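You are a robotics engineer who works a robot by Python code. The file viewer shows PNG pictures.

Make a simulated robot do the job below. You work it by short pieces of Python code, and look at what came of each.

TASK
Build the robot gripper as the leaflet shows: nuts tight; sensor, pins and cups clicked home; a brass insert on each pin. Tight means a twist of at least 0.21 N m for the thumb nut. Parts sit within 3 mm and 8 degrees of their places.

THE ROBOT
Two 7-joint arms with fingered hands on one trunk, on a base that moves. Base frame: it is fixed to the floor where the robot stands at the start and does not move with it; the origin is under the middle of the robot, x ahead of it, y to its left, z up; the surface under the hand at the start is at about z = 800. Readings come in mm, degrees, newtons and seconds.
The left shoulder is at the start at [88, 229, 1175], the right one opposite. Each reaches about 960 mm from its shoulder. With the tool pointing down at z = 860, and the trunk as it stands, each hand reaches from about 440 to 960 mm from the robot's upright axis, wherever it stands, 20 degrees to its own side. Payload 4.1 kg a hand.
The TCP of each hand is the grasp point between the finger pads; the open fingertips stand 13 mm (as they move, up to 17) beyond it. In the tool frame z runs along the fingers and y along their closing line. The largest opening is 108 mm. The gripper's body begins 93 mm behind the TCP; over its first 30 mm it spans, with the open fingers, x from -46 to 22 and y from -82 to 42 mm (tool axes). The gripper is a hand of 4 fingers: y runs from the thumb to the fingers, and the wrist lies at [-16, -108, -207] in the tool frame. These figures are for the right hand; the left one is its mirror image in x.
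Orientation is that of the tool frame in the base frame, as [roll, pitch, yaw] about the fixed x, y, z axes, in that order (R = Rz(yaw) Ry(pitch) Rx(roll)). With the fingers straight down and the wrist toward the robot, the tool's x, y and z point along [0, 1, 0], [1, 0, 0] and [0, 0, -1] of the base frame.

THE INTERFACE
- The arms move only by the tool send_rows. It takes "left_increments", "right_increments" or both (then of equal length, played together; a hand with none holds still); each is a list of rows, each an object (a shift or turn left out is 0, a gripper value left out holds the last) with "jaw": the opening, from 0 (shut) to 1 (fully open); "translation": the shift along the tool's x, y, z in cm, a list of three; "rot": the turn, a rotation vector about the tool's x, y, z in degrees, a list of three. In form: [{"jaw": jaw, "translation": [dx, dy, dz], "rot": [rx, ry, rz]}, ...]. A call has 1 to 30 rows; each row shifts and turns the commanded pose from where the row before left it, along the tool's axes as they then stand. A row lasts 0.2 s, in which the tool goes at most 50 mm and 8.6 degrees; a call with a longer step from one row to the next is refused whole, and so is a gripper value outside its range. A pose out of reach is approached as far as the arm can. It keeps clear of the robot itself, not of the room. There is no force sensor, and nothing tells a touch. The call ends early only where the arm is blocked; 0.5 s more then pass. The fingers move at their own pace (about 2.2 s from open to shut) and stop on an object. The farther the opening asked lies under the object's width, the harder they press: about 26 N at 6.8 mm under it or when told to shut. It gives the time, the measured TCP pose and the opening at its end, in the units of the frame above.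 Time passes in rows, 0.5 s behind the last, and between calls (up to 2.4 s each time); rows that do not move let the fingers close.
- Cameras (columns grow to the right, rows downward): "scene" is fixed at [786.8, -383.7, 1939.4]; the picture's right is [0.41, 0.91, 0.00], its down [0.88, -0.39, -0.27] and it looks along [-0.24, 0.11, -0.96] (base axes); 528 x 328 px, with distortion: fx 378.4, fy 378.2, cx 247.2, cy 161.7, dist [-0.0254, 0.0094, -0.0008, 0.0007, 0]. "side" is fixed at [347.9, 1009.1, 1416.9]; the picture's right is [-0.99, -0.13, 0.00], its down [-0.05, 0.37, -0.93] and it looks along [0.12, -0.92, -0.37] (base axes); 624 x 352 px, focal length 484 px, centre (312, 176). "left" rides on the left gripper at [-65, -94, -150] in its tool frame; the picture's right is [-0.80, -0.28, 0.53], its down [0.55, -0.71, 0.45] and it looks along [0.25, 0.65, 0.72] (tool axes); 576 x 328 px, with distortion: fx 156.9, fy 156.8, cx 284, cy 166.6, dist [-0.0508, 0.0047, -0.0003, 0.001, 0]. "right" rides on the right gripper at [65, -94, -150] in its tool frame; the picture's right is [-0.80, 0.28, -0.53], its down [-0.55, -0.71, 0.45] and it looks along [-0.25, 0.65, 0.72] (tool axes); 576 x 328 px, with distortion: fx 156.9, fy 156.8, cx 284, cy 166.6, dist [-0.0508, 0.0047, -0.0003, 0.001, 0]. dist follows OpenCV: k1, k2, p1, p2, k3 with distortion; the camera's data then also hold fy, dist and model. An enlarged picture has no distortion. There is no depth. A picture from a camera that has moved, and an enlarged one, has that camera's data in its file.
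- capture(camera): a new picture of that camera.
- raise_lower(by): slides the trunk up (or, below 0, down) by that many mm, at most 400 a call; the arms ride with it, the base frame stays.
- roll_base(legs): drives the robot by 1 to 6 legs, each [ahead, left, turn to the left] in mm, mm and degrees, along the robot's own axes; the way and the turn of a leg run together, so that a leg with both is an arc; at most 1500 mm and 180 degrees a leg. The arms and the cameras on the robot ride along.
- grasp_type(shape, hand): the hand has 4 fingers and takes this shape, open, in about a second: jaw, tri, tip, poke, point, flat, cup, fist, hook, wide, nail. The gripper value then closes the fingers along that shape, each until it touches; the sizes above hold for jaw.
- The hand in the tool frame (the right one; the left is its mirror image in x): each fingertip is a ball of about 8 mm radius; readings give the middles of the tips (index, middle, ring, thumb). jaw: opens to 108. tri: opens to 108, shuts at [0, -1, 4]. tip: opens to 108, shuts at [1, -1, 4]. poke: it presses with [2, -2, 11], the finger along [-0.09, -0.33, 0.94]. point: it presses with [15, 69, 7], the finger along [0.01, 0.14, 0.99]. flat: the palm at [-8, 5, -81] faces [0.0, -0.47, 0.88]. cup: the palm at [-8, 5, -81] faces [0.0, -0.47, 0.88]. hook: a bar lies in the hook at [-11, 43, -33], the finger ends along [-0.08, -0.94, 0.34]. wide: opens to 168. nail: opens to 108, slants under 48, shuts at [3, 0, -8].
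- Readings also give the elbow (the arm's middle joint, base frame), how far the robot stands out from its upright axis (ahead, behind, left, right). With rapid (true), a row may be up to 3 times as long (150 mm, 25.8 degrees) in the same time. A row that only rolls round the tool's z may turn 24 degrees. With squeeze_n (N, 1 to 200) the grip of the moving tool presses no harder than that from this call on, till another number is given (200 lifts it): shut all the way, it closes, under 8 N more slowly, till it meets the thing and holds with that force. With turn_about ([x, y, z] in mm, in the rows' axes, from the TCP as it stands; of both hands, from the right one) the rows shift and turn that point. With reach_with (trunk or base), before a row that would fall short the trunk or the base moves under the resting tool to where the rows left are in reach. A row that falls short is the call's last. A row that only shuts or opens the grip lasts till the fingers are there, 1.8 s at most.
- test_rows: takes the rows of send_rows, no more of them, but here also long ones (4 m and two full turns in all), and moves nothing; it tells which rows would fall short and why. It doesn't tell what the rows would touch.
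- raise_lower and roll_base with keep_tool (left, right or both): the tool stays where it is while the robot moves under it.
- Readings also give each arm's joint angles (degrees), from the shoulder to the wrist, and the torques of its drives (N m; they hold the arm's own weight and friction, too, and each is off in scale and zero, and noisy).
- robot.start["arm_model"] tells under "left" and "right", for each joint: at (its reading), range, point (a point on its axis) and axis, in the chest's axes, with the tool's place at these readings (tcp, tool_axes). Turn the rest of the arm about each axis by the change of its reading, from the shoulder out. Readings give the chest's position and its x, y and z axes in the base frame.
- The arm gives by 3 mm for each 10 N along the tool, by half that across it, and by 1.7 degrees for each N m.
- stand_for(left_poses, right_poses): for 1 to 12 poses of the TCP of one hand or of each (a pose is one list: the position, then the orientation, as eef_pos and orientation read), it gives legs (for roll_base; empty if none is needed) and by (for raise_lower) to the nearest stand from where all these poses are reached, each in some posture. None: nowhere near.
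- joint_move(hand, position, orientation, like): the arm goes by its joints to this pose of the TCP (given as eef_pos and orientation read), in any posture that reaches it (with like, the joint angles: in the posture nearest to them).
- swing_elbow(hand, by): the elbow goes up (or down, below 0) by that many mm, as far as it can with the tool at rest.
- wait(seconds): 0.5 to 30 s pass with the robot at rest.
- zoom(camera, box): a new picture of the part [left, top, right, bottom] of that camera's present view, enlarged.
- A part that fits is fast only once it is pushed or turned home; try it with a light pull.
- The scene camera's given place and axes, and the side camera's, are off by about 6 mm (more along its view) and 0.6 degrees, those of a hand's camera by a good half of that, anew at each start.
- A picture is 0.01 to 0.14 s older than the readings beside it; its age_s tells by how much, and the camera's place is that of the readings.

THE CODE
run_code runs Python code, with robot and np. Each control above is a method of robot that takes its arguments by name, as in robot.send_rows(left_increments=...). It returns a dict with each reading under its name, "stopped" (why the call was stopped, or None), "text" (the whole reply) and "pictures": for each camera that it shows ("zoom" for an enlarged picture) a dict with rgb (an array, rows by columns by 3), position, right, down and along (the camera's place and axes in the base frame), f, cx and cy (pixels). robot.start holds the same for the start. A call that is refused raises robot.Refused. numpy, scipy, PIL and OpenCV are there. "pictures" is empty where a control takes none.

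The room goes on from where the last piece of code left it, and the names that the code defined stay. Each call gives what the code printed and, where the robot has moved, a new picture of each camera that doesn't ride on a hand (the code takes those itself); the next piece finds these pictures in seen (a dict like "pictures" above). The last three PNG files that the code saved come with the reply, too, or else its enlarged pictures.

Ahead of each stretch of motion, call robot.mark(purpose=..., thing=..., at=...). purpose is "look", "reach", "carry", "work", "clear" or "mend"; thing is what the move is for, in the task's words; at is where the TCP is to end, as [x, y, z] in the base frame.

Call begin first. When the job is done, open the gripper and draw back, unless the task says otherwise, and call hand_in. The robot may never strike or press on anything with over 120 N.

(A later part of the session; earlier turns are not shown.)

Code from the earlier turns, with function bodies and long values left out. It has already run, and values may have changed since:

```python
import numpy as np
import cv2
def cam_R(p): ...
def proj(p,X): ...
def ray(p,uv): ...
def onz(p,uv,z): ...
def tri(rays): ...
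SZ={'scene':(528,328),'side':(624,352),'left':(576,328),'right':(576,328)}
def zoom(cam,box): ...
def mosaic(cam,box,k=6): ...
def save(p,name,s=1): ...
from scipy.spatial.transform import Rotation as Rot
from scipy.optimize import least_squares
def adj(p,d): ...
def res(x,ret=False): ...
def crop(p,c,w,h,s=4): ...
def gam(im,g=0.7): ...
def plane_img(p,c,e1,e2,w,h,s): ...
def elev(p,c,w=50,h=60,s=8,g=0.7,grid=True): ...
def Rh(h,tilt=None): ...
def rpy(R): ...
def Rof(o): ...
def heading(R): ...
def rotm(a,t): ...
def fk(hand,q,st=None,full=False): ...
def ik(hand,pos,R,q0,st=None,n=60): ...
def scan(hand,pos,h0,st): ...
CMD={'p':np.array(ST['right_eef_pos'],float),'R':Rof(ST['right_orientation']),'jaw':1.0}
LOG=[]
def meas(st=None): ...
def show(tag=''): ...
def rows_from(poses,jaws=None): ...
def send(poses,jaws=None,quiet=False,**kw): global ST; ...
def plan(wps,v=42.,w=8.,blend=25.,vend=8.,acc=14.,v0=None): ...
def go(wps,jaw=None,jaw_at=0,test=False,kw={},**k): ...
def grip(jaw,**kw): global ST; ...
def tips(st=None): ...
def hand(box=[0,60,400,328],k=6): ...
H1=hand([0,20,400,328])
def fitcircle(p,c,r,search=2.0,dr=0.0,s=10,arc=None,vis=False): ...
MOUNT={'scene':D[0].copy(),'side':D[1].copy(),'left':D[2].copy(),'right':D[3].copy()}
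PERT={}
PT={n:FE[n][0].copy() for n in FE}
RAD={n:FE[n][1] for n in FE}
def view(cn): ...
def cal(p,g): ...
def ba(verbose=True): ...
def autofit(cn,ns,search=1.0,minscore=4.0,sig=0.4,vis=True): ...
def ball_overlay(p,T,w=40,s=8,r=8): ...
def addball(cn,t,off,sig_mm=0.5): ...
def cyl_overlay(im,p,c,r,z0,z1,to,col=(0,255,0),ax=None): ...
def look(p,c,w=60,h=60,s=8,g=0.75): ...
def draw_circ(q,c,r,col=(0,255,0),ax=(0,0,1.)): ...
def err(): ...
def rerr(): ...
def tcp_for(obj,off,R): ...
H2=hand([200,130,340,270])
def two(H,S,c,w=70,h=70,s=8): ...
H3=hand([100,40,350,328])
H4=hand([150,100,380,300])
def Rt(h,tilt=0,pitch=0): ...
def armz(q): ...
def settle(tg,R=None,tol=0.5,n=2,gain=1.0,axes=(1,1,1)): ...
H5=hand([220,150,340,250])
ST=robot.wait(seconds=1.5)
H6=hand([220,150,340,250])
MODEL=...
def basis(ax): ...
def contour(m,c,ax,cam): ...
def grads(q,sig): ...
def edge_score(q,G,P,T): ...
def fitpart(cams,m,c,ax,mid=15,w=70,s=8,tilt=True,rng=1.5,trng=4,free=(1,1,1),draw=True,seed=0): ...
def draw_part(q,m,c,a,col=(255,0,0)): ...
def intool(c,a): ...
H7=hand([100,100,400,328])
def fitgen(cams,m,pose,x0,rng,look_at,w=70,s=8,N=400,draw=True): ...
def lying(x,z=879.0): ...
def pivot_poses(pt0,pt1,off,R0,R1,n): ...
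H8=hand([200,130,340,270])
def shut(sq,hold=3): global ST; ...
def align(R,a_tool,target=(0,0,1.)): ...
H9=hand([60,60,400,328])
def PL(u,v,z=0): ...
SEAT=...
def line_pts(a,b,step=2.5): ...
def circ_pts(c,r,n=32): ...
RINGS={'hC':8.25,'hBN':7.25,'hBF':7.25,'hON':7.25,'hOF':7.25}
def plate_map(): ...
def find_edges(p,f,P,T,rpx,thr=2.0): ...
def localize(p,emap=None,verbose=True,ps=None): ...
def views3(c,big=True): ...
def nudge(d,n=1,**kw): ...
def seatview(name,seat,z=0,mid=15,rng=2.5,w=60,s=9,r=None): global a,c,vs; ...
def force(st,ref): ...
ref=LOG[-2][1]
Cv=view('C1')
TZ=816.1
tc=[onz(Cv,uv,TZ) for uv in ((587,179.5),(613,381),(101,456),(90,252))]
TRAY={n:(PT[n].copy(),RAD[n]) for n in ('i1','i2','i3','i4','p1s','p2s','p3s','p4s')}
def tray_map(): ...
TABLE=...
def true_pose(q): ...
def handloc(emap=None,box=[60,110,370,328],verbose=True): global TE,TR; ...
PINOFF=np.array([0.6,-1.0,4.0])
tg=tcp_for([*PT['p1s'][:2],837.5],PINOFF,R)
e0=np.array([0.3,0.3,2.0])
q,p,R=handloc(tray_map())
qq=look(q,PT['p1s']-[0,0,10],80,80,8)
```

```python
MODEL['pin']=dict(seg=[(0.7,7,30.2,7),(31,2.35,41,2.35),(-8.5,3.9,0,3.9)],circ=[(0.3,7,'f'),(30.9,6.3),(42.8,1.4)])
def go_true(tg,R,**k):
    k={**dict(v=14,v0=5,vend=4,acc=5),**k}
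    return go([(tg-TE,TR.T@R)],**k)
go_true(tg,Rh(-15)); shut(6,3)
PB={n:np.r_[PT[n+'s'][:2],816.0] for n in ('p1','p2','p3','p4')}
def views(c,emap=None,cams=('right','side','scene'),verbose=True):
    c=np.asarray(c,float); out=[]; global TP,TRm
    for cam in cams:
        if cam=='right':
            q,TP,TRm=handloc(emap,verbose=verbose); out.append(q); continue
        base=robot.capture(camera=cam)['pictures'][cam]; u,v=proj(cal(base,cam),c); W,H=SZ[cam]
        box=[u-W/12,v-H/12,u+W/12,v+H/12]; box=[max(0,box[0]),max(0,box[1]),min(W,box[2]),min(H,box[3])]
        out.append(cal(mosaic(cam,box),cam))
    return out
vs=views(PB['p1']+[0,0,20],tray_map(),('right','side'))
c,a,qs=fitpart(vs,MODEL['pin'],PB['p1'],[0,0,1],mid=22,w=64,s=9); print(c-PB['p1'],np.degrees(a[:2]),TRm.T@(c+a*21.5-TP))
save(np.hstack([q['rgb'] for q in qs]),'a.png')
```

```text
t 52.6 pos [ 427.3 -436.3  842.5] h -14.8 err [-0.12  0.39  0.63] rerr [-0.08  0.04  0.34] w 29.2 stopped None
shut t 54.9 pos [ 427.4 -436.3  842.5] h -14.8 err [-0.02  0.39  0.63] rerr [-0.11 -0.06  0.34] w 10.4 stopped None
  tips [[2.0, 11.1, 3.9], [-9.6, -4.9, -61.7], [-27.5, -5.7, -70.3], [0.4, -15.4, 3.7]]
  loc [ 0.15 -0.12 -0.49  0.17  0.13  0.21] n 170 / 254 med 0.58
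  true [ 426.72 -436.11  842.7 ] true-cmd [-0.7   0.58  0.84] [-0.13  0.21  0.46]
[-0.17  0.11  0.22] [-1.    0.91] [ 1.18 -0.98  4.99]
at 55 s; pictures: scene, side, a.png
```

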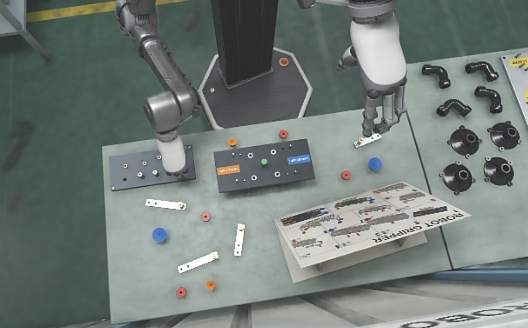

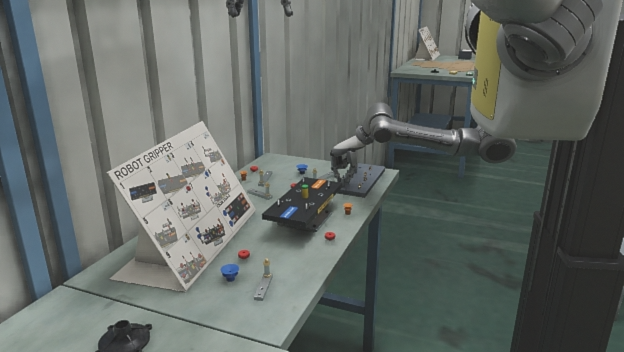

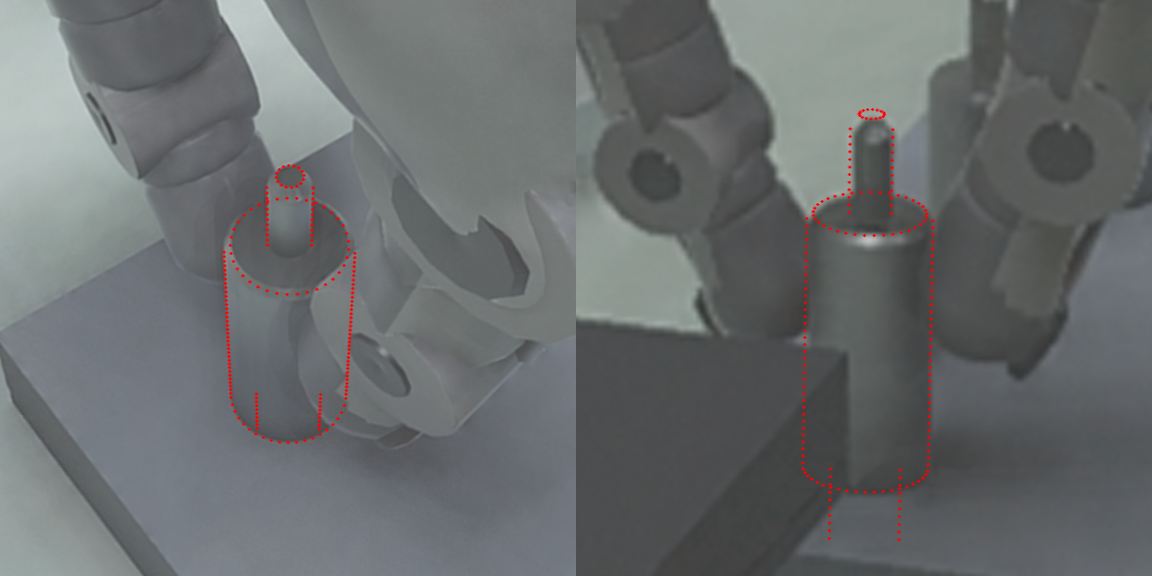

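```python
del TRAY['p1s']
def carry_to(seat,ct,at,h,clear,zpass,e0=np.array([0.5,0.3,1.0]),lift=14,maxtilt=6,**k):
    R=align(Rh(h),at); hov=seat+[0,0,clear]-R@ct-e0; p0=CMD['p'].copy(); d=hov-p0; d[2]=0; d/=np.linalg.norm(d)
    wp=[(p0+[0,0,lift],None),(np.r_[p0[:2],zpass],None),(np.r_[hov[:2],zpass],R),(hov,R)]
    k={**dict(v=36,v0=4,vend=5,acc=9,blend=[1,min(40,zpass-p0[2]-lift),min(25,zpass-hov[2]-6)]),**k}
    go(wp,**k); print('  tips',ST['right_fingertips'][0],ST['right_fingertips'][3],'q',ST['right_joint angles'],'elbow',ST['right_elbow'])
def held(name,seat,ct,at,end=-10,mid=18,r=None,cams=('right','side'),w=70,s=9,emap=None,rng=1.5,trng=4):
    global vs,c,a
    vs=views(meas()[0]+meas()[1]@(ct+at*mid*0.7),emap,cams)
    c,a,qs=fitpart(vs,MODEL[name],TP+TRm@ct,TRm@at,mid=mid,w=w,s=s,rng=rng,trng=trng)
    print('  end off',c+a*end-seat,'tilt',np.degrees(a[:2]),'in tool',TRm.T@(c-TP),TRm.T@a)
    if r:
        for q in qs: draw_circ(q,seat,r)
    save(np.hstack([q['rgb'] for q in qs]),'a.png')
    return TRm.T@(c-TP),TRm.T@a
ct,at=TRm.T@(c-TP),TRm.T@a
robot.mark(purpose="carry",thing="pin",at=[float(v) for v in SEAT['hON']-Rh(-15)@ct])
carry_to(SEAT['hON'],ct,at,-15,15,948)
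ct,at=held('pin',SEAT['hON'],ct,at,r=7.25)
```

```text
t 58.0 pos [ 476.9 -244.7  911.5] h -14.8 err [-0.25 -1.51  1.  ] rerr [ 0.15 -0.09  0.21] w 8.8 stopped None
  tips [1.4, 11.6, 4.9] [0.4, -15.4, 3.7] q [-2.2, 14.4, -22.8, 126.9, -9.7, -91.3, 38.8] elbow [84.1, -320.2, 966.7]
  loc [ 0.37  1.34  0.29  0.05 -0.08  0.07] n 315 / 315 med 0.28
  true [ 475.85 -245.9   911.02] true-cmd [-1.3  -2.71  0.52] [ 0.03 -0.04  0.2 ]
  end off [-2.9   0.1   3.93] tilt [ 2.5  -0.79] in tool [ 3.7  -1.71 27.15] [ 0.01  0.02 -1.  ]
at 58 s; pictures: scene, side, a.png
```

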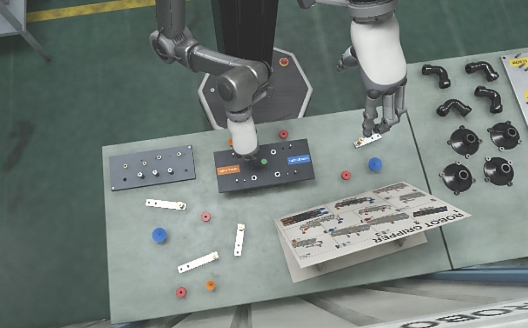

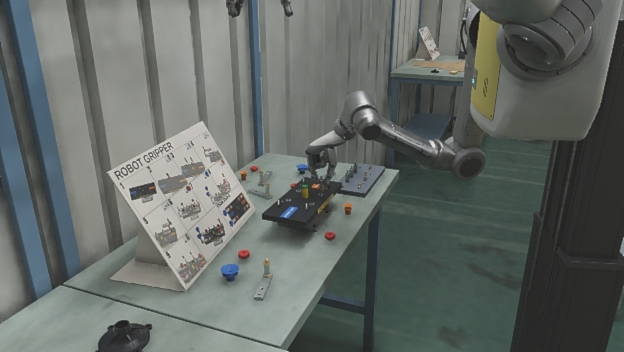

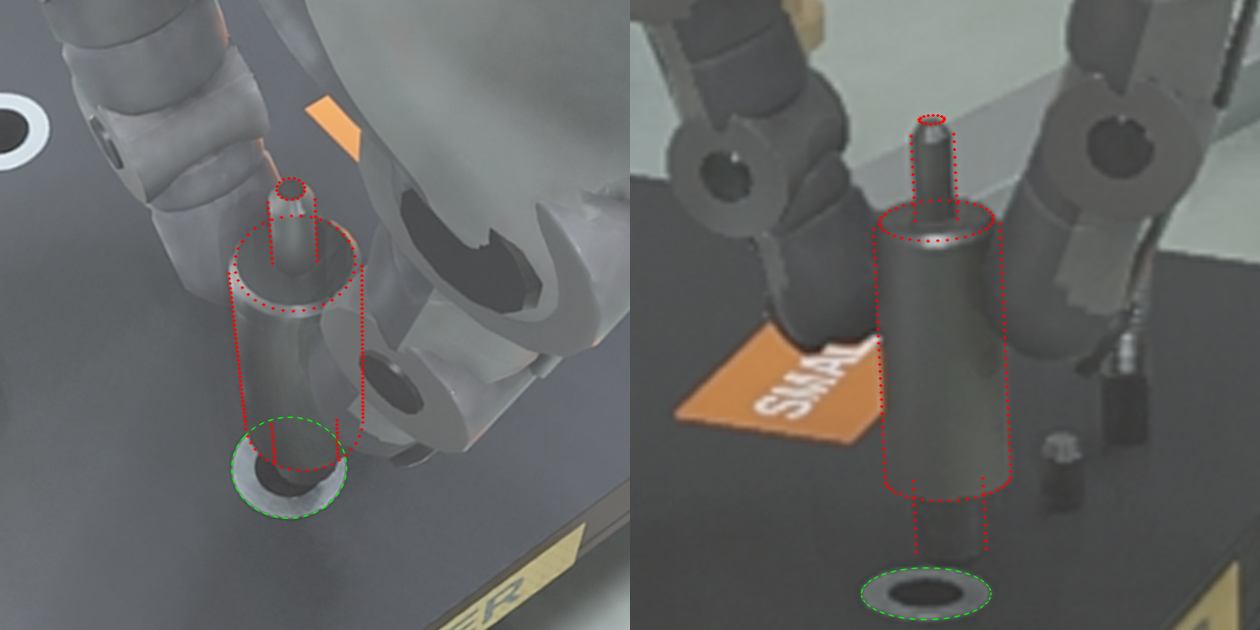

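```python
T=np.array(ST['right_fingertips'])@TRm.T+TP
save(np.vstack([ball_overlay(v,T[[0,3]],50,8,7.3) for v in vs]),'a.png')
print(vs[0]['position'],TRm.T@(vs[0]['position']-TP),meas()[1].T@(robot.capture(camera='right')['pictures']['right']['position']-meas()[0]))
print(c,TP,TRm,ST['right_orientation'])
```

```text
[ 410.21 -159.78 1061.64] [  67.74  -89.92 -147.44] [  67.79  -92.63 -150.42]
[ 474.41 -241.45  883.97] [ 475.85 -245.9   911.02] [[ 0.26  0.97 -0.03]
 [ 0.97 -0.26  0.02]
 [ 0.01 -0.03 -1.  ]] [-178.3, -0.6, 75.2]
at 58 s; pictures: a.png
```

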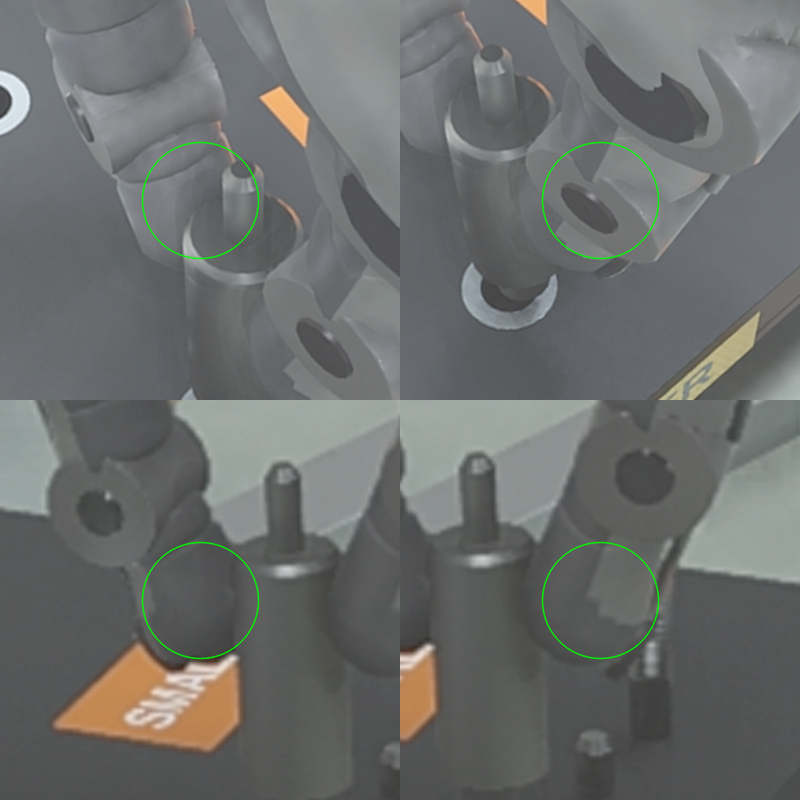

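```python
for nm,H in dict(H1=H1,H2=H2,H3=H3,H4=H4,H5=H5,H6=H6,H7=H7,H8=H8,H9=H9).items():
    print(nm,H['R'].T@(H['position']-H['tcp']),(cam_R(H)@H['R']).ravel()*1000)
r=robot.capture(camera='right'); print(r.keys(),r['text'],r['pictures']['right']['position'])
z=robot.zoom(camera='right',box=[200,150,296,204]); print(z['pictures']['zoom']['position'])
p,R=meas(); print(R.T@(r['pictures']['right']['position']-p),(cam_R(r['pictures']['right'])@R).ravel()*1000)
```

```text
H1 [  65.25  -92.49 -151.24] [-799.46  281.2  -530.83 -547.26 -705.33  450.6  -247.66  650.65  717.81]
H2 [  65.66  -92.28 -149.05] [-798.03  282.33 -532.4  -548.67 -705.9   448.11 -249.31  649.57  718.2 ]
H3 [  65.11  -93.42 -150.49] [-797.35  281.63 -533.79 -549.16 -705.4   448.24 -250.24  650.45  717.16]
H4 [  66.16  -92.84 -150.58] [-796.66  283.47 -533.72 -550.35 -705.06  447.13 -249.56  650.    717.87]
H5 [  65.74  -93.84 -152.18] [-798.07  283.97 -531.51 -549.43 -705.18  448.23 -247.54  649.66  718.77]
H6 [  65.79  -93.92 -152.08] [-798.15  283.92 -531.51 -549.35 -705.12  448.33 -247.51  649.8   718.67]
H7 [  66.17  -93.21 -150.84] [-797.59  284.3  -532.02 -548.99 -707.74  444.79 -249.93  646.81  720.5 ]
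H8 [  65.58  -94.53 -149.18] [-797.46  284.18 -532.35 -550.69 -703.16  449.69 -246.55  651.73  717.22]
H9 [  65.51  -94.97 -149.88] [-798.98  282.92 -530.75 -547.39 -707.76  446.72 -249.22  647.35  720.29]
dict_keys(['stopped', 'text', 'taken', 'pictures']) taken [ 408.6 -158.2 1065.3]
[ 408.6 -158.2 1065.3]
[  67.79  -92.63 -150.42] [-798.01  282.25 -532.49 -548.65 -705.76  448.11 -249.39  649.76  718.07]
at 58 s; pictures: 690_zoom.png
```

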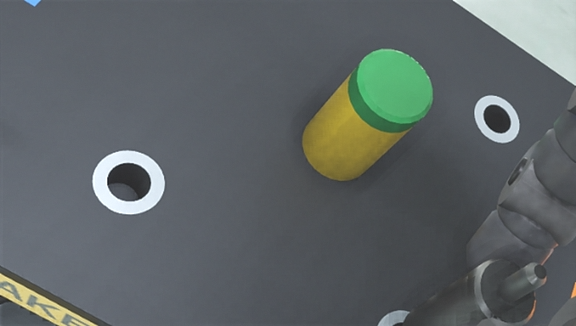

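```python
Rn=np.array([[-.7980,.2830,-.5320],[-.5488,-.7056,.4480],[-.2488,.6495,.7185]])
NOM=dict(position=np.array([65.4,-93.6,-150.4]),right=Rn[0],down=Rn[1],along=Rn[2])
def true_pose(q):
    m=adj(NOM,MOUNT['right']); R=cam_R(q).T@cam_R(m); return q['position']-R@m['position'],R
ct,at=held('pin',SEAT['hON'],ct-[2.5,0,0],at,r=7.25)
T=np.array(ST['right_fingertips'])@TRm.T+TP
save(np.vstack([ball_overlay(v,T[[0,3]],50,8,7.3) for v in vs]),'b.png')
```

```text
loc [ 0.37  1.34  0.29  0.05 -0.09  0.07] n 315 / 315 med 0.26
  true [ 477.4  -243.95  911.1 ] true-cmd [ 0.26 -0.76  0.6 ] [-0.   -0.07  0.17]
  end off [-3.33  0.73  4.33] tilt [ 3.31 -1.89] in tool [ 1.78 -3.15 26.86] [-0.01  0.03 -1.  ]
at 58 s; pictures: a.png, b.png
```

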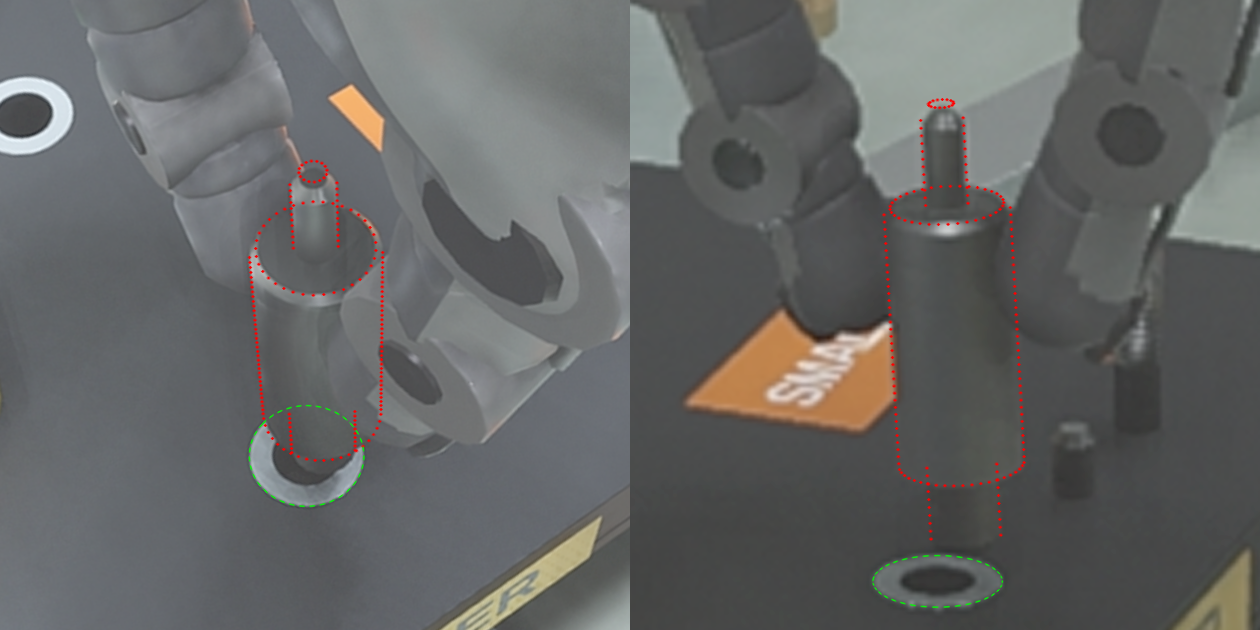

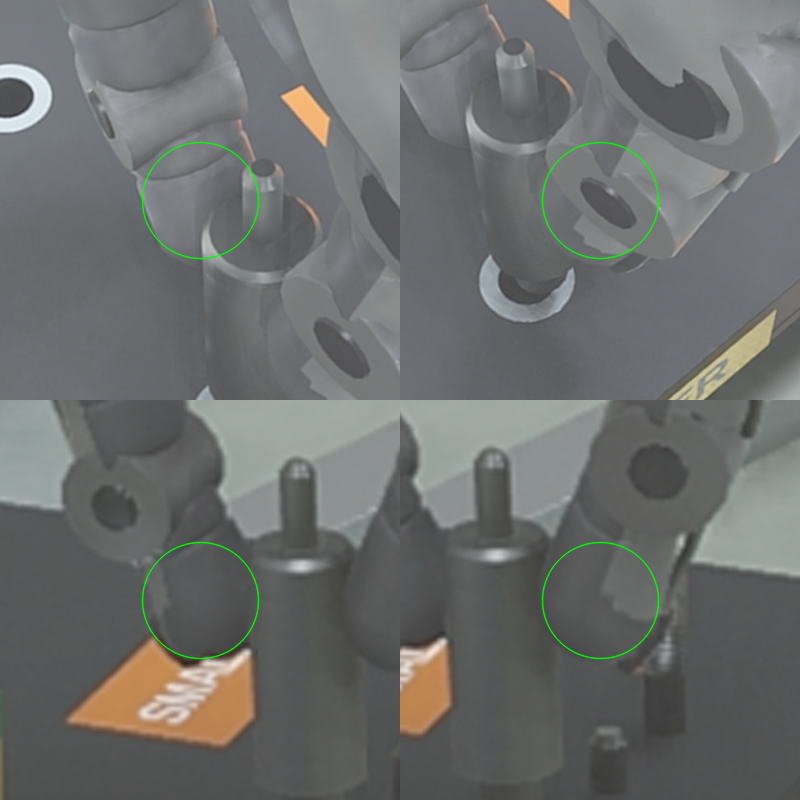

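```python
MODEL['pin']=dict(seg=[(0.7,7,29.3,7),(31.5,2.3,40,2.3),(-8.5,3.9,-3,3.9)],circ=[(0.2,6.9,'f'),(30,6.3),(42,1.35)])
def refine(qs,m,c,a,mid,s,tilt=True,prior=None):
    fs_=[cv2.GaussianBlur(np.sqrt(q['rgb'].astype(np.float32)+5)*8,(0,0),s*0.15) for q in qs]
    for rmm,fs in ((1.2,0.3),(0.7,0.15),(0.45,0.1),(0.45,0.1)):
        e1,e2,_=basis(a); cm=c+a*mid; data=[]
        for q,f in zip(qs,fs_):
            P,T=contour(m,c,a,q['position']); ok,mm,n=find_edges(q,f,P,T,int(rmm*s),thr=0.35); data.append((q,P[ok],mm[ok],n[ok]))
        def tf(x):
            Rr=Rot.from_rotvec((e1*x[3]+e2*x[4])/20*tilt).as_matrix(); return Rr,cm+x[:3]
        def rs(x):
            Rr,cn=tf(x); return np.concatenate([((proj(q,(P-cm)@Rr.T+cn)-mm)*n).sum(1)/s for q,P,mm,n in data]+[x*0.03])
        r=least_squares(rs,np.zeros(5),loss='cauchy',f_scale=fs); Rr,cn=tf(r.x); a=Rr@a; c=cn-a*mid
    return c,a,int((np.abs(r.fun)<0.15).sum())
_fit0=fitpart
def fitpart(cams,m,c,ax,mid=15,w=70,s=8,tilt=True,rng=1.5,trng=4,**k):
    best=None
    for seed in (0,1):
        c1,a1,qs=_fit0(cams,m,c,ax,mid=mid,w=w,s=s,tilt=tilt,rng=rng,trng=trng,draw=False,seed=seed)
        c1,a1,n=refine(qs,m,c1,a1,mid,s,tilt); print('   cand',c1,np.degrees(a1[:2]),n)
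        if best is None or n>best[2]: best=(c1,a1,n)
    for q in qs: draw_part(q,m,best[0],best[1])
    return best[0],best[1],qs
ct,at=held('pin',SEAT['hON'],ct,at,r=7.25)
```

```text
loc [ 0.37  1.33  0.28  0.05 -0.09  0.07] n 316 / 316 med 0.26
  true [ 477.4  -243.95  911.1 ] true-cmd [ 0.26 -0.76  0.6 ] [-0.   -0.07  0.17]
   cand [ 474.35 -241.33  884.08] [ 2.96 -1.47] 190
   cand [ 474.36 -241.34  884.08] [ 2.95 -1.45] 180
  end off [-3.03  0.34  4.04] tilt [ 2.96 -1.47] in tool [ 1.54 -2.82 27.13] [-0.    0.03 -1.  ]
at 58 s; pictures: a.png
```

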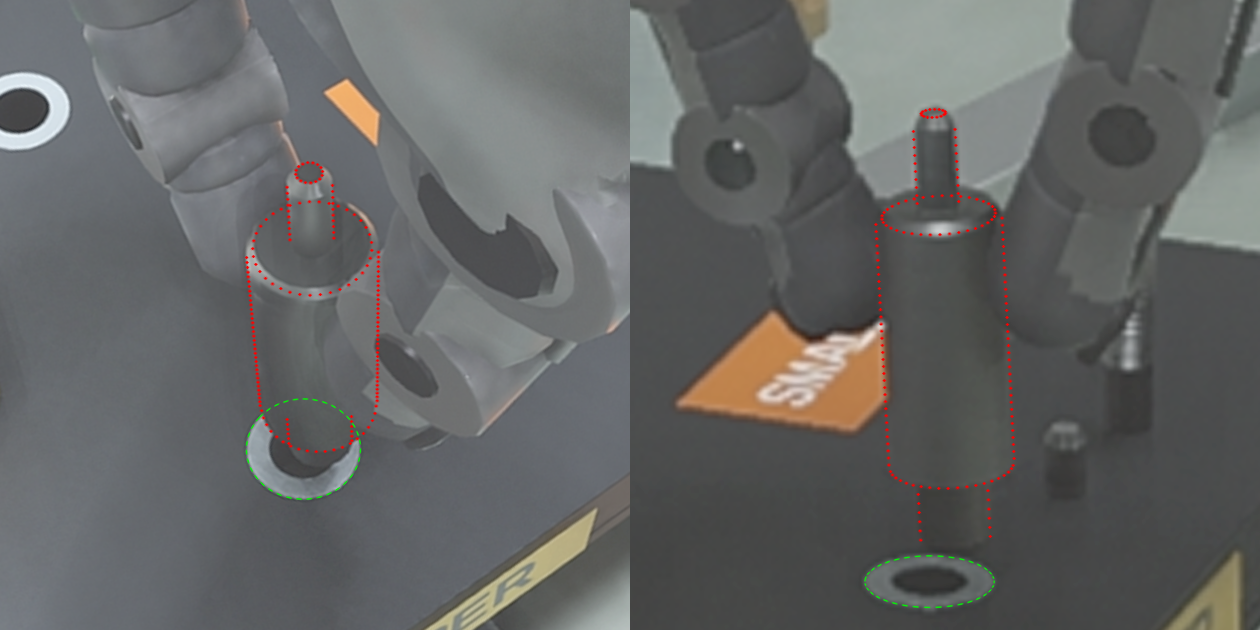

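```python
def aim_pose(seat,ct,at,dz):
    R=align(TRm,at); p=seat+[0,0,dz]-R@ct; return p-TE,TR.T@R
def aim(seat,ct,at,dz,n=1):
    p,R=aim_pose(seat,ct,at,dz); p0,R0=CMD['p'],CMD['R']; rv=Rot.from_matrix(R@R0.T).as_rotvec()
    send([(p0+(p-p0)*t,Rot.from_rotvec(rv*t).as_matrix()@R0) for t in (np.arange(n)+1)/n])
aim(SEAT['hON'],ct,at,12.3,2)
ct,at=held('pin',SEAT['hON'],ct,at,r=7.25)
```

```text
t 58.9 pos [ 478.3 -241.   910.1] h -14.8 err [0.04 1.58 1.15] rerr [ 0.41 -0.12  0.2 ] w 10.2 stopped None
  loc [ 0.53  0.6  -1.05  0.11 -0.11 -0.03] n 317 / 321 med 0.32
  true [ 478.8  -241.78  910.42] true-cmd [0.54 0.8  1.47] [ 0.18 -0.17  0.17]
   cand [ 476.15 -239.52  883.75] [ 3.04 -0.49] 172
   cand [ 476.15 -239.51  883.76] [ 3.04 -0.49] 171
  end off [-1.25  1.99  3.71] tilt [ 3.04 -0.49] in tool [ 1.51 -3.89 26.58] [ 0.01  0.08 -1.  ]
at 59 s; pictures: scene, side, a.png
```

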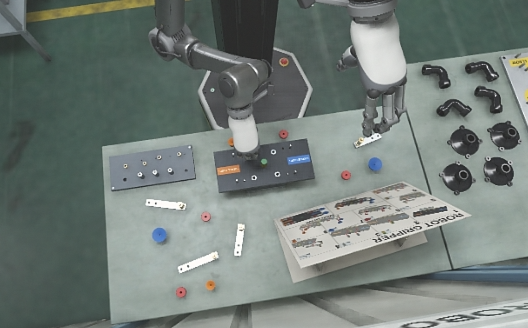

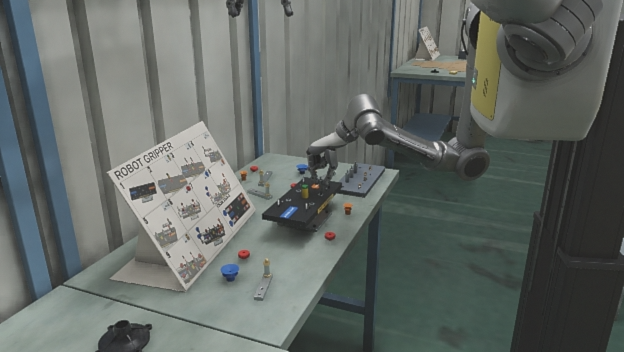

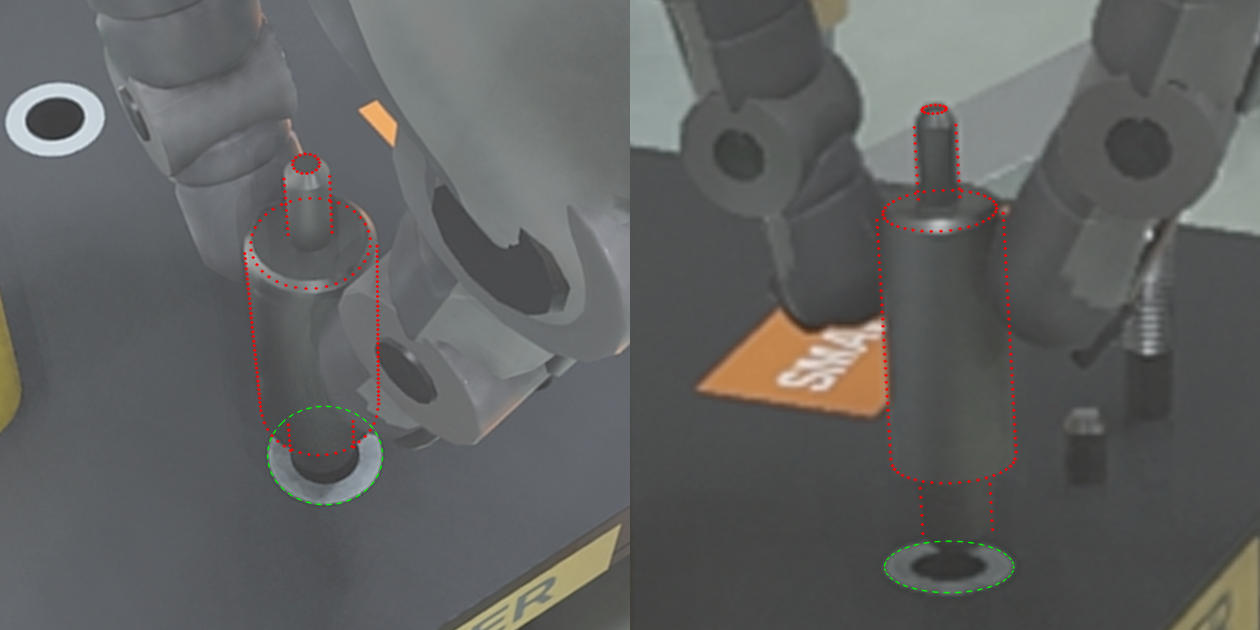

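```python
print(ST['right_fingertips'])
ST=robot.wait(seconds=0.6); show(); print(ST['right_fingertips'])
ct,at=held('pin',SEAT['hON'],ct,at,r=7.25)
```

```text
[[1.4, 11.6, 4.9], [-9.0, -2.9, -63.7], [-27.1, -4.5, -70.8], [0.6, -13.1, 1.9]]
 t 59.5 pos [ 478.2 -241.2  910.1] h -14.8 err [-0.06  1.38  1.15] rerr [ 0.41 -0.12  0.2 ] w 10.2 stopped None
[[1.4, 11.6, 4.9], [-9.0, -2.9, -63.7], [-27.1, -4.5, -70.8], [0.6, -13.1, 1.9]]
  loc [ 0.43  0.65 -0.99  0.11 -0.11 -0.03] n 317 / 321 med 0.30
  true [ 478.77 -241.99  910.36] true-cmd [0.51 0.6  1.41] [ 0.2  -0.16  0.16]
   cand [ 476.23 -239.74  883.64] [ 2.77 -0.44] 181
   cand [ 476.23 -239.74  883.64] [ 2.77 -0.44] 181
  end off [-1.12  1.76  3.6 ] tilt [ 2.77 -0.44] in tool [ 1.52 -3.77 26.63] [ 0.01  0.08 -1.  ]
at 60 s; pictures: scene, side, a.png
```

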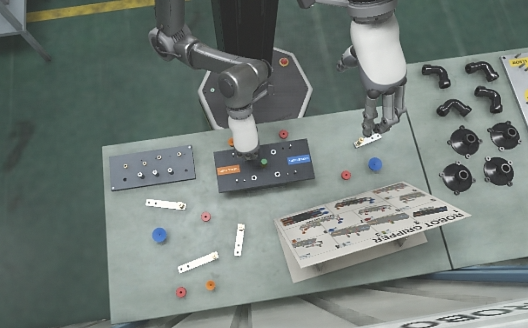

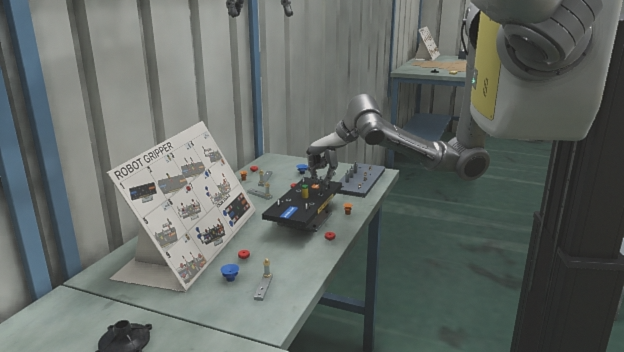

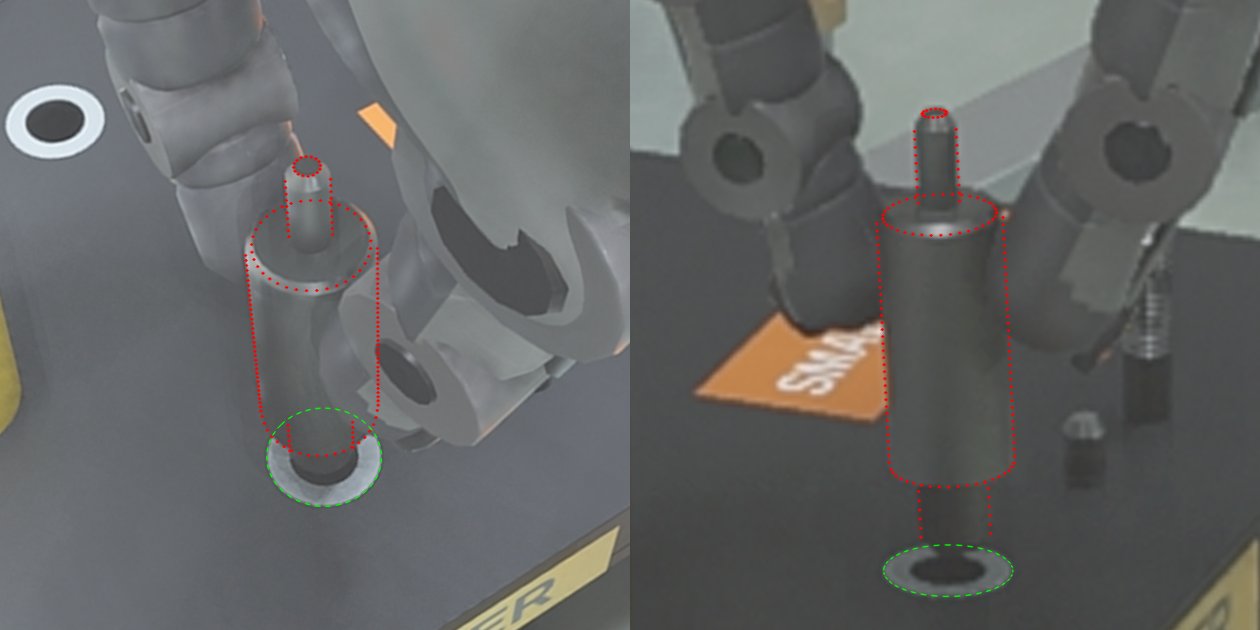

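```python
nudge([1.1,-1.8,-2.0])
ct,at=held('pin',SEAT['hON'],ct,at,r=7.25)
```

```text
t 60.2 pos [ 479.8 -243.5  908.4] h -14.8 err [0.44 0.88 1.45] rerr [ 0.31 -0.09  0.2 ] w 10.2 stopped None
  loc [-0.57  0.74  0.07 -0.02 -0.1   0.06] n 317 / 327 med 0.33
  true [ 479.89 -244.23  908.17] true-cmd [0.53 0.15 1.21] [ 0.21 -0.11  0.14]
   cand [ 477.33 -241.98  881.38] [ 2.81 -0.46] 169
   cand [ 477.31 -241.96  881.4 ] [ 2.81 -0.46] 162
  end off [-0.03 -0.49  1.34] tilt [ 2.81 -0.46] in tool [ 1.52 -3.77 26.7 ] [ 0.    0.08 -1.  ]
at 60 s; pictures: scene, side, a.png
```

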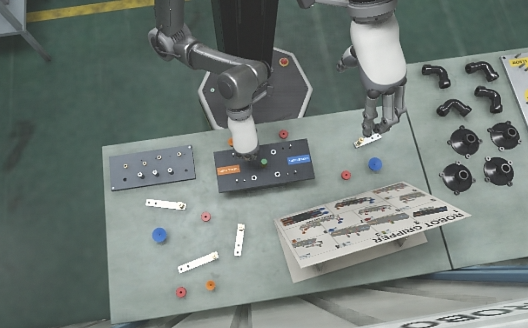

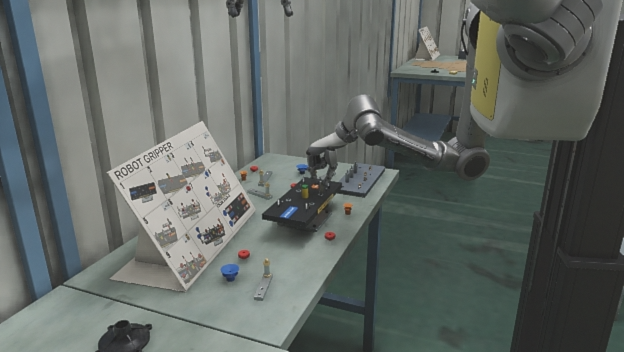

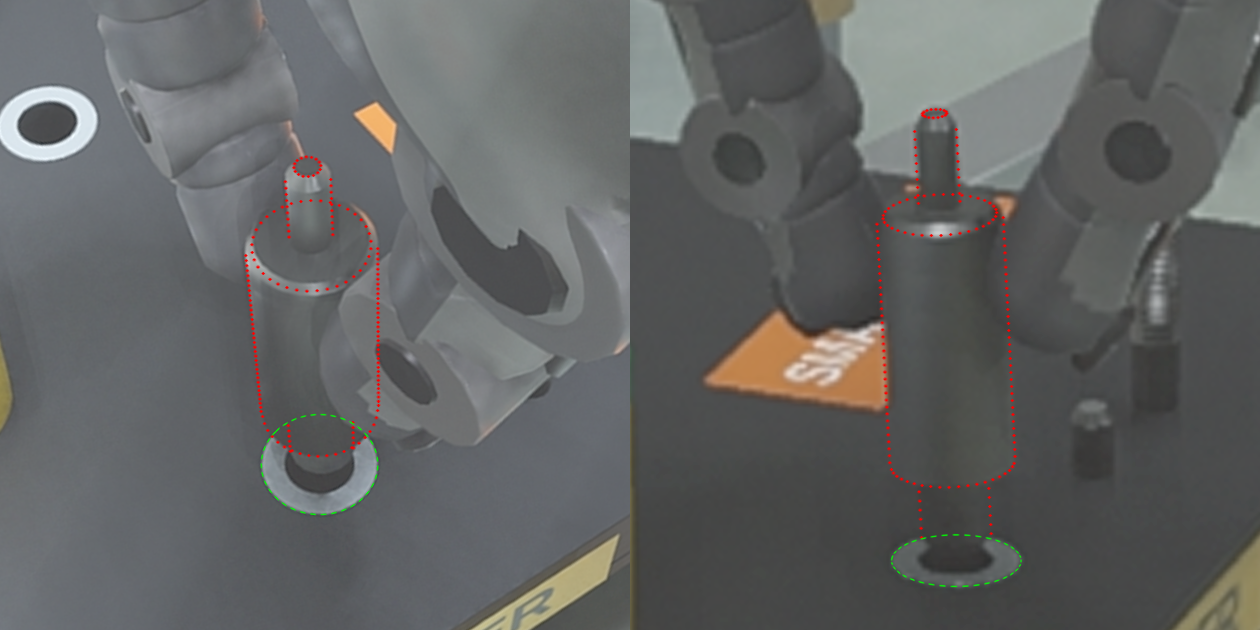

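```python
def insert(seat,end=-10,grasp=22,over=7,sq=10,c_=None,a_=None):
    c_=c if c_ is None else c_; a_=a if a_ is None else a_
    e=c_+a_*end-seat; p0=CMD['p']-[e[0],e[1],0]; gap=e[2]; depth=-end; lean=-a_*(grasp-end); lean[2]=0
    ref=ST; ps=[]
    if np.hypot(e[0],e[1])>0.4: ps.append((p0-[0,0,max(0,gap-1.2)],CMD['R']))
    for z,f in ((2.0,0),(4.5,0.5),(depth-2.5,1)): ps.append((p0-[0,0,gap+z]+lean*f,CMD['R']))
    send(ps,quiet=True); F=force(ST,ref); print('  in: F',F,'err',err())
    return ref
def press(d,ref,sq=10,n=3):
    nudge([0,0,-d],n,squeeze_n=sq); print('  press F',force(ST,ref),ST['right_fingertips'][0],ST['right_fingertips'][3])
def seated(name,seat,mid=20,z=0.5,w=64,s=9,cams=('right','side'),tilt=True):
    global vs,c,a
    vs=views(seat+[0,0,mid],None,cams); c,a,qs=fitpart(vs,MODEL[name],seat+[0,0,z],[0,0,1],mid=mid,w=w,s=s,rng=2,trng=2,tilt=tilt)
    print('  seated',c-seat,'tilt',np.degrees(a[:2])); save(np.hstack([q['rgb'] for q in qs]),'a.png'); return c-seat
robot.mark(purpose="work",thing="pin",at=[float(v) for v in CMD['p']-[0,0,11]])
ref=insert(SEAT['hON'])
seated('pin',SEAT['hON'],z=2.5)
```

```text
in: F [-0.94 -0.49 -3.92] err [-0.12  1.44  3.99]
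  loc [-1.03  0.96 -0.67 -0.03 -0.16  0.02] n 299 / 310 med 0.33
  true [ 478.6  -242.75  902.33] true-cmd [0.79 0.89 4.21] [ 0.22 -0.26  0.17]
   cand [ 477.   -241.13  875.89] [0.53 1.14] 166
   cand [ 477.02 -241.14  875.9 ] [0.49 1.16] 167
  seated [0.15 0.27 5.85] tilt [0.49 1.16]
at 62 s; pictures: scene, side, a.png
```

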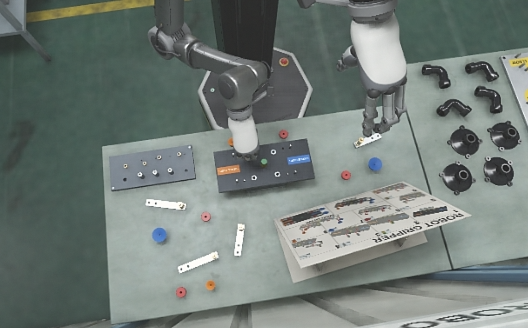

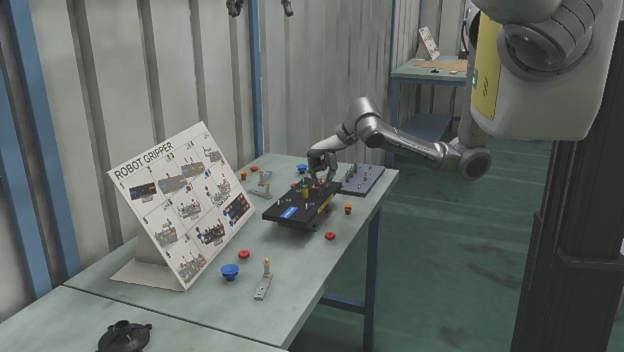

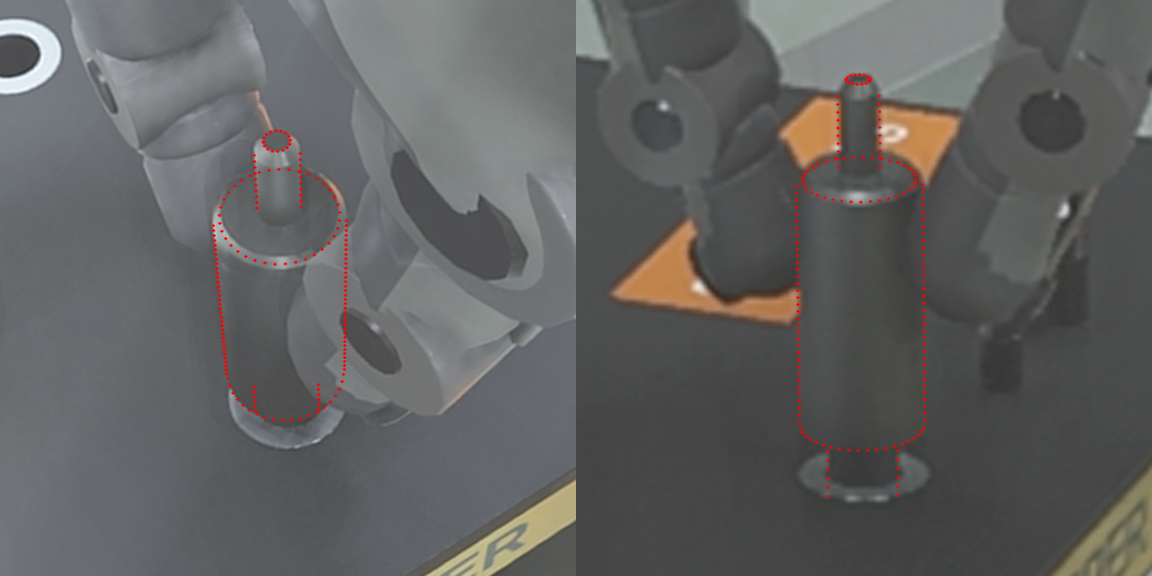

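```python
p0=CMD['p']+[-0.3,-0.7,0]
send([(p0-[0,0,z],CMD['R']) for z in (0,2.5,5,7.5,9.5)],squeeze_n=10); print('  press F',force(ST,ref),ST['right_fingertips'])
seated('pin',SEAT['hON'],z=1)
```

```text
t 63.0 pos [ 477.6 -245.3  893.4] h -14.9 err [ 0.08 -0.96  4.79] rerr [-0.06 -0.31  0.1 ] w 8.9 stopped None
  press F [-3.24 -0.19 -6.17] [[1.2, 9.9, 4.8], [-9.0, -2.9, -63.7], [-27.1, -4.5, -70.8], [0.3, -12.3, 1.5]]
  loc [-0.88 -0.61 -0.48  0.07 -0.06  0.03] n 271 / 279 med 0.35
  true [ 477.84 -244.73  894.08] true-cmd [ 0.33 -0.38  5.47] [-0.15 -0.27  0.19]
   cand [ 476.95 -241.28  871.16] [1.23 0.49] 170
   cand [ 476.74 -240.82  872.26] [ 1.68 -0.41] 167
  seated [0.08 0.14 1.11] tilt [1.23 0.49]
at 63 s; pictures: scene, side, a.png
```

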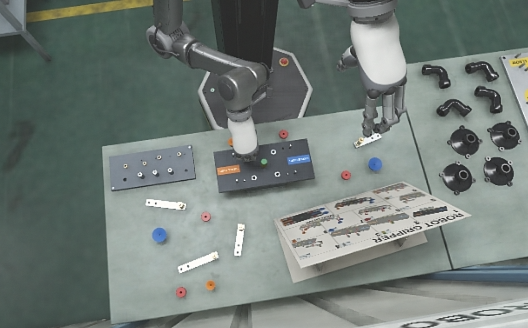

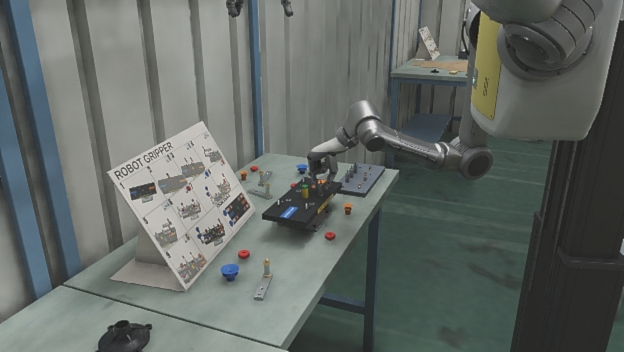

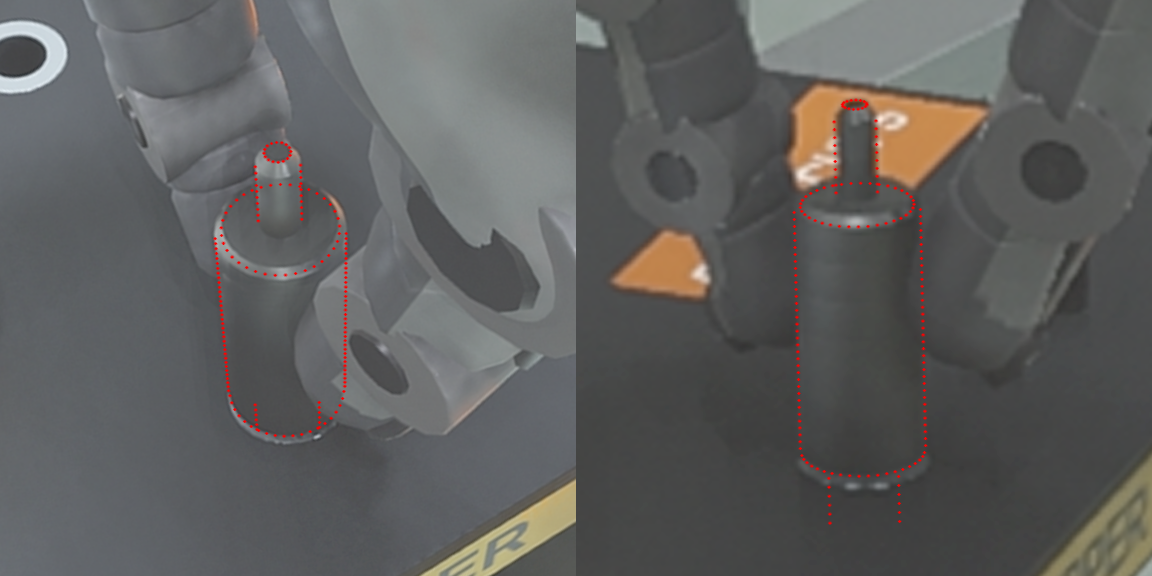

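```python
p0=CMD['p']+[-0.7,0,0]
send([(p0-[0,0,z],CMD['R']) for z in (0,0,1.5,3,4)],squeeze_n=18); print('  press F',force(ST,ref),ST['right_fingertips'])
seated('pin',SEAT['hON'],z=0.3)
```

```text
t 64.2 pos [ 478.  -245.2  891.4] h -14.9 err [ 1.18 -0.86  6.79] rerr [-0.08 -0.4   0.1 ] w 9.0 stopped None
  press F [  0.1    2.81 -10.47] [[1.7, 10.1, 3.8], [-9.7, -3.4, -62.6], [-27.1, -4.5, -70.8], [0.3, -12.3, 1.5]]
  loc [-0.69  0.41 -1.21  0.05 -0.06 -0.02] n 264 / 279 med 0.36
  true [ 477.98 -245.48  892.21] true-cmd [ 1.17 -1.14  7.59] [-0.19 -0.36  0.16]
   cand [ 477.04 -241.38  869.9 ] [1.02 1.19] 140
   cand [ 477.04 -241.38  869.88] [1.05 1.17] 141
  seated [ 0.17  0.04 -0.18] tilt [1.05 1.17]
at 64 s; pictures: scene, side, a.png
```

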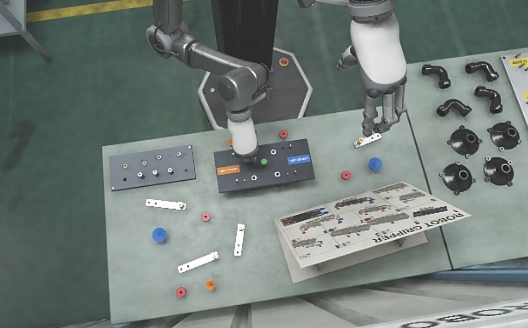

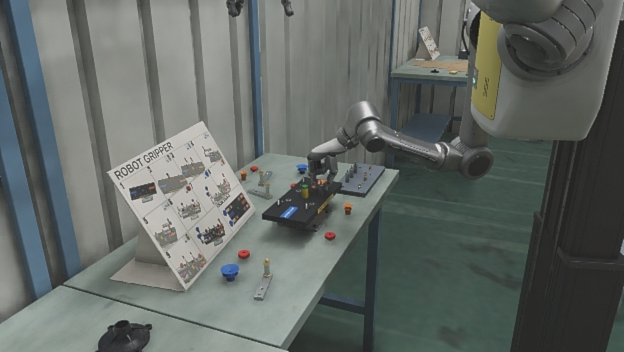

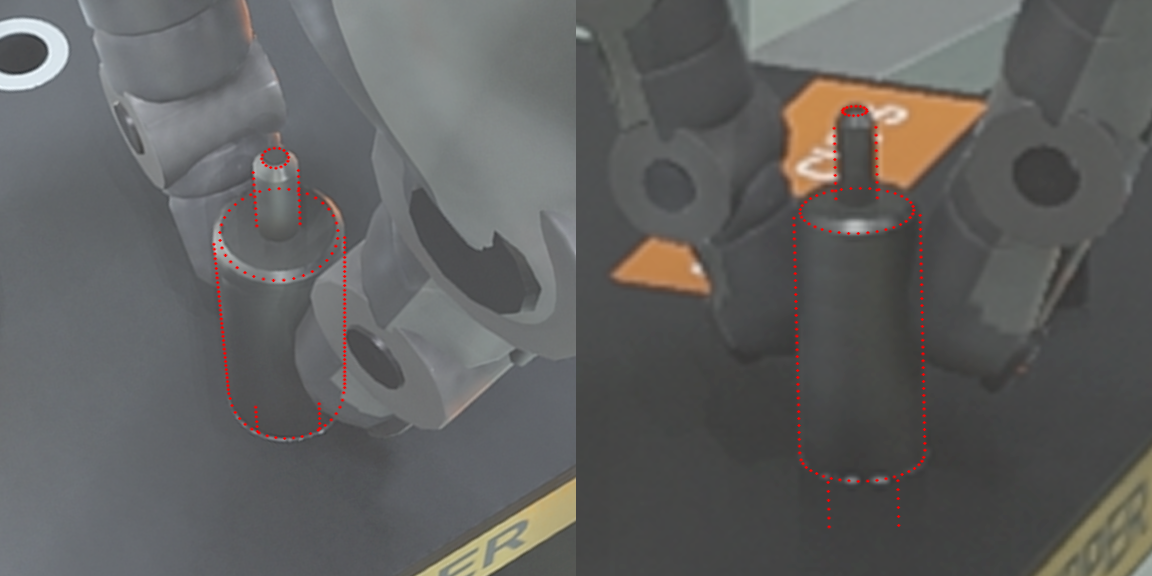

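```python
def pull(d,ref,sq=8):
    nudge([0,0,d],3,squeeze_n=sq); print('  pull F',force(ST,ref),ST['right_fingertips'][0],ST['right_fingertips'][3])
pull(13,ref); seated('pin',SEAT['hON'],z=1)
```

```text
t 65.3 pos [ 476.9 -244.2  897.6] h -14.9 err [ 0.08  0.14 -0.01] rerr [-0.1  -0.09  0.1 ] w 8.0 stopped None
  pull F [1.   1.35 3.13] [0.8, 9.7, 4.1] [0.1, -13.1, 2.3]
  loc [-0.46 -0.4  -0.91 -0.05  0.03  0.02] n 282 / 292 med 0.36
  true [ 477.7  -245.01  897.34] true-cmd [ 0.88 -0.67 -0.28] [-0.15  0.01  0.17]
   cand [ 476.83 -241.1   870.15] [-0.09  3.77] 147
   cand [ 476.82 -241.07  870.18] [-0.07  3.72] 141
  seated [-0.04  0.32  0.1 ] tilt [-0.09  3.77]
at 65 s; pictures: scene, side, a.png
```

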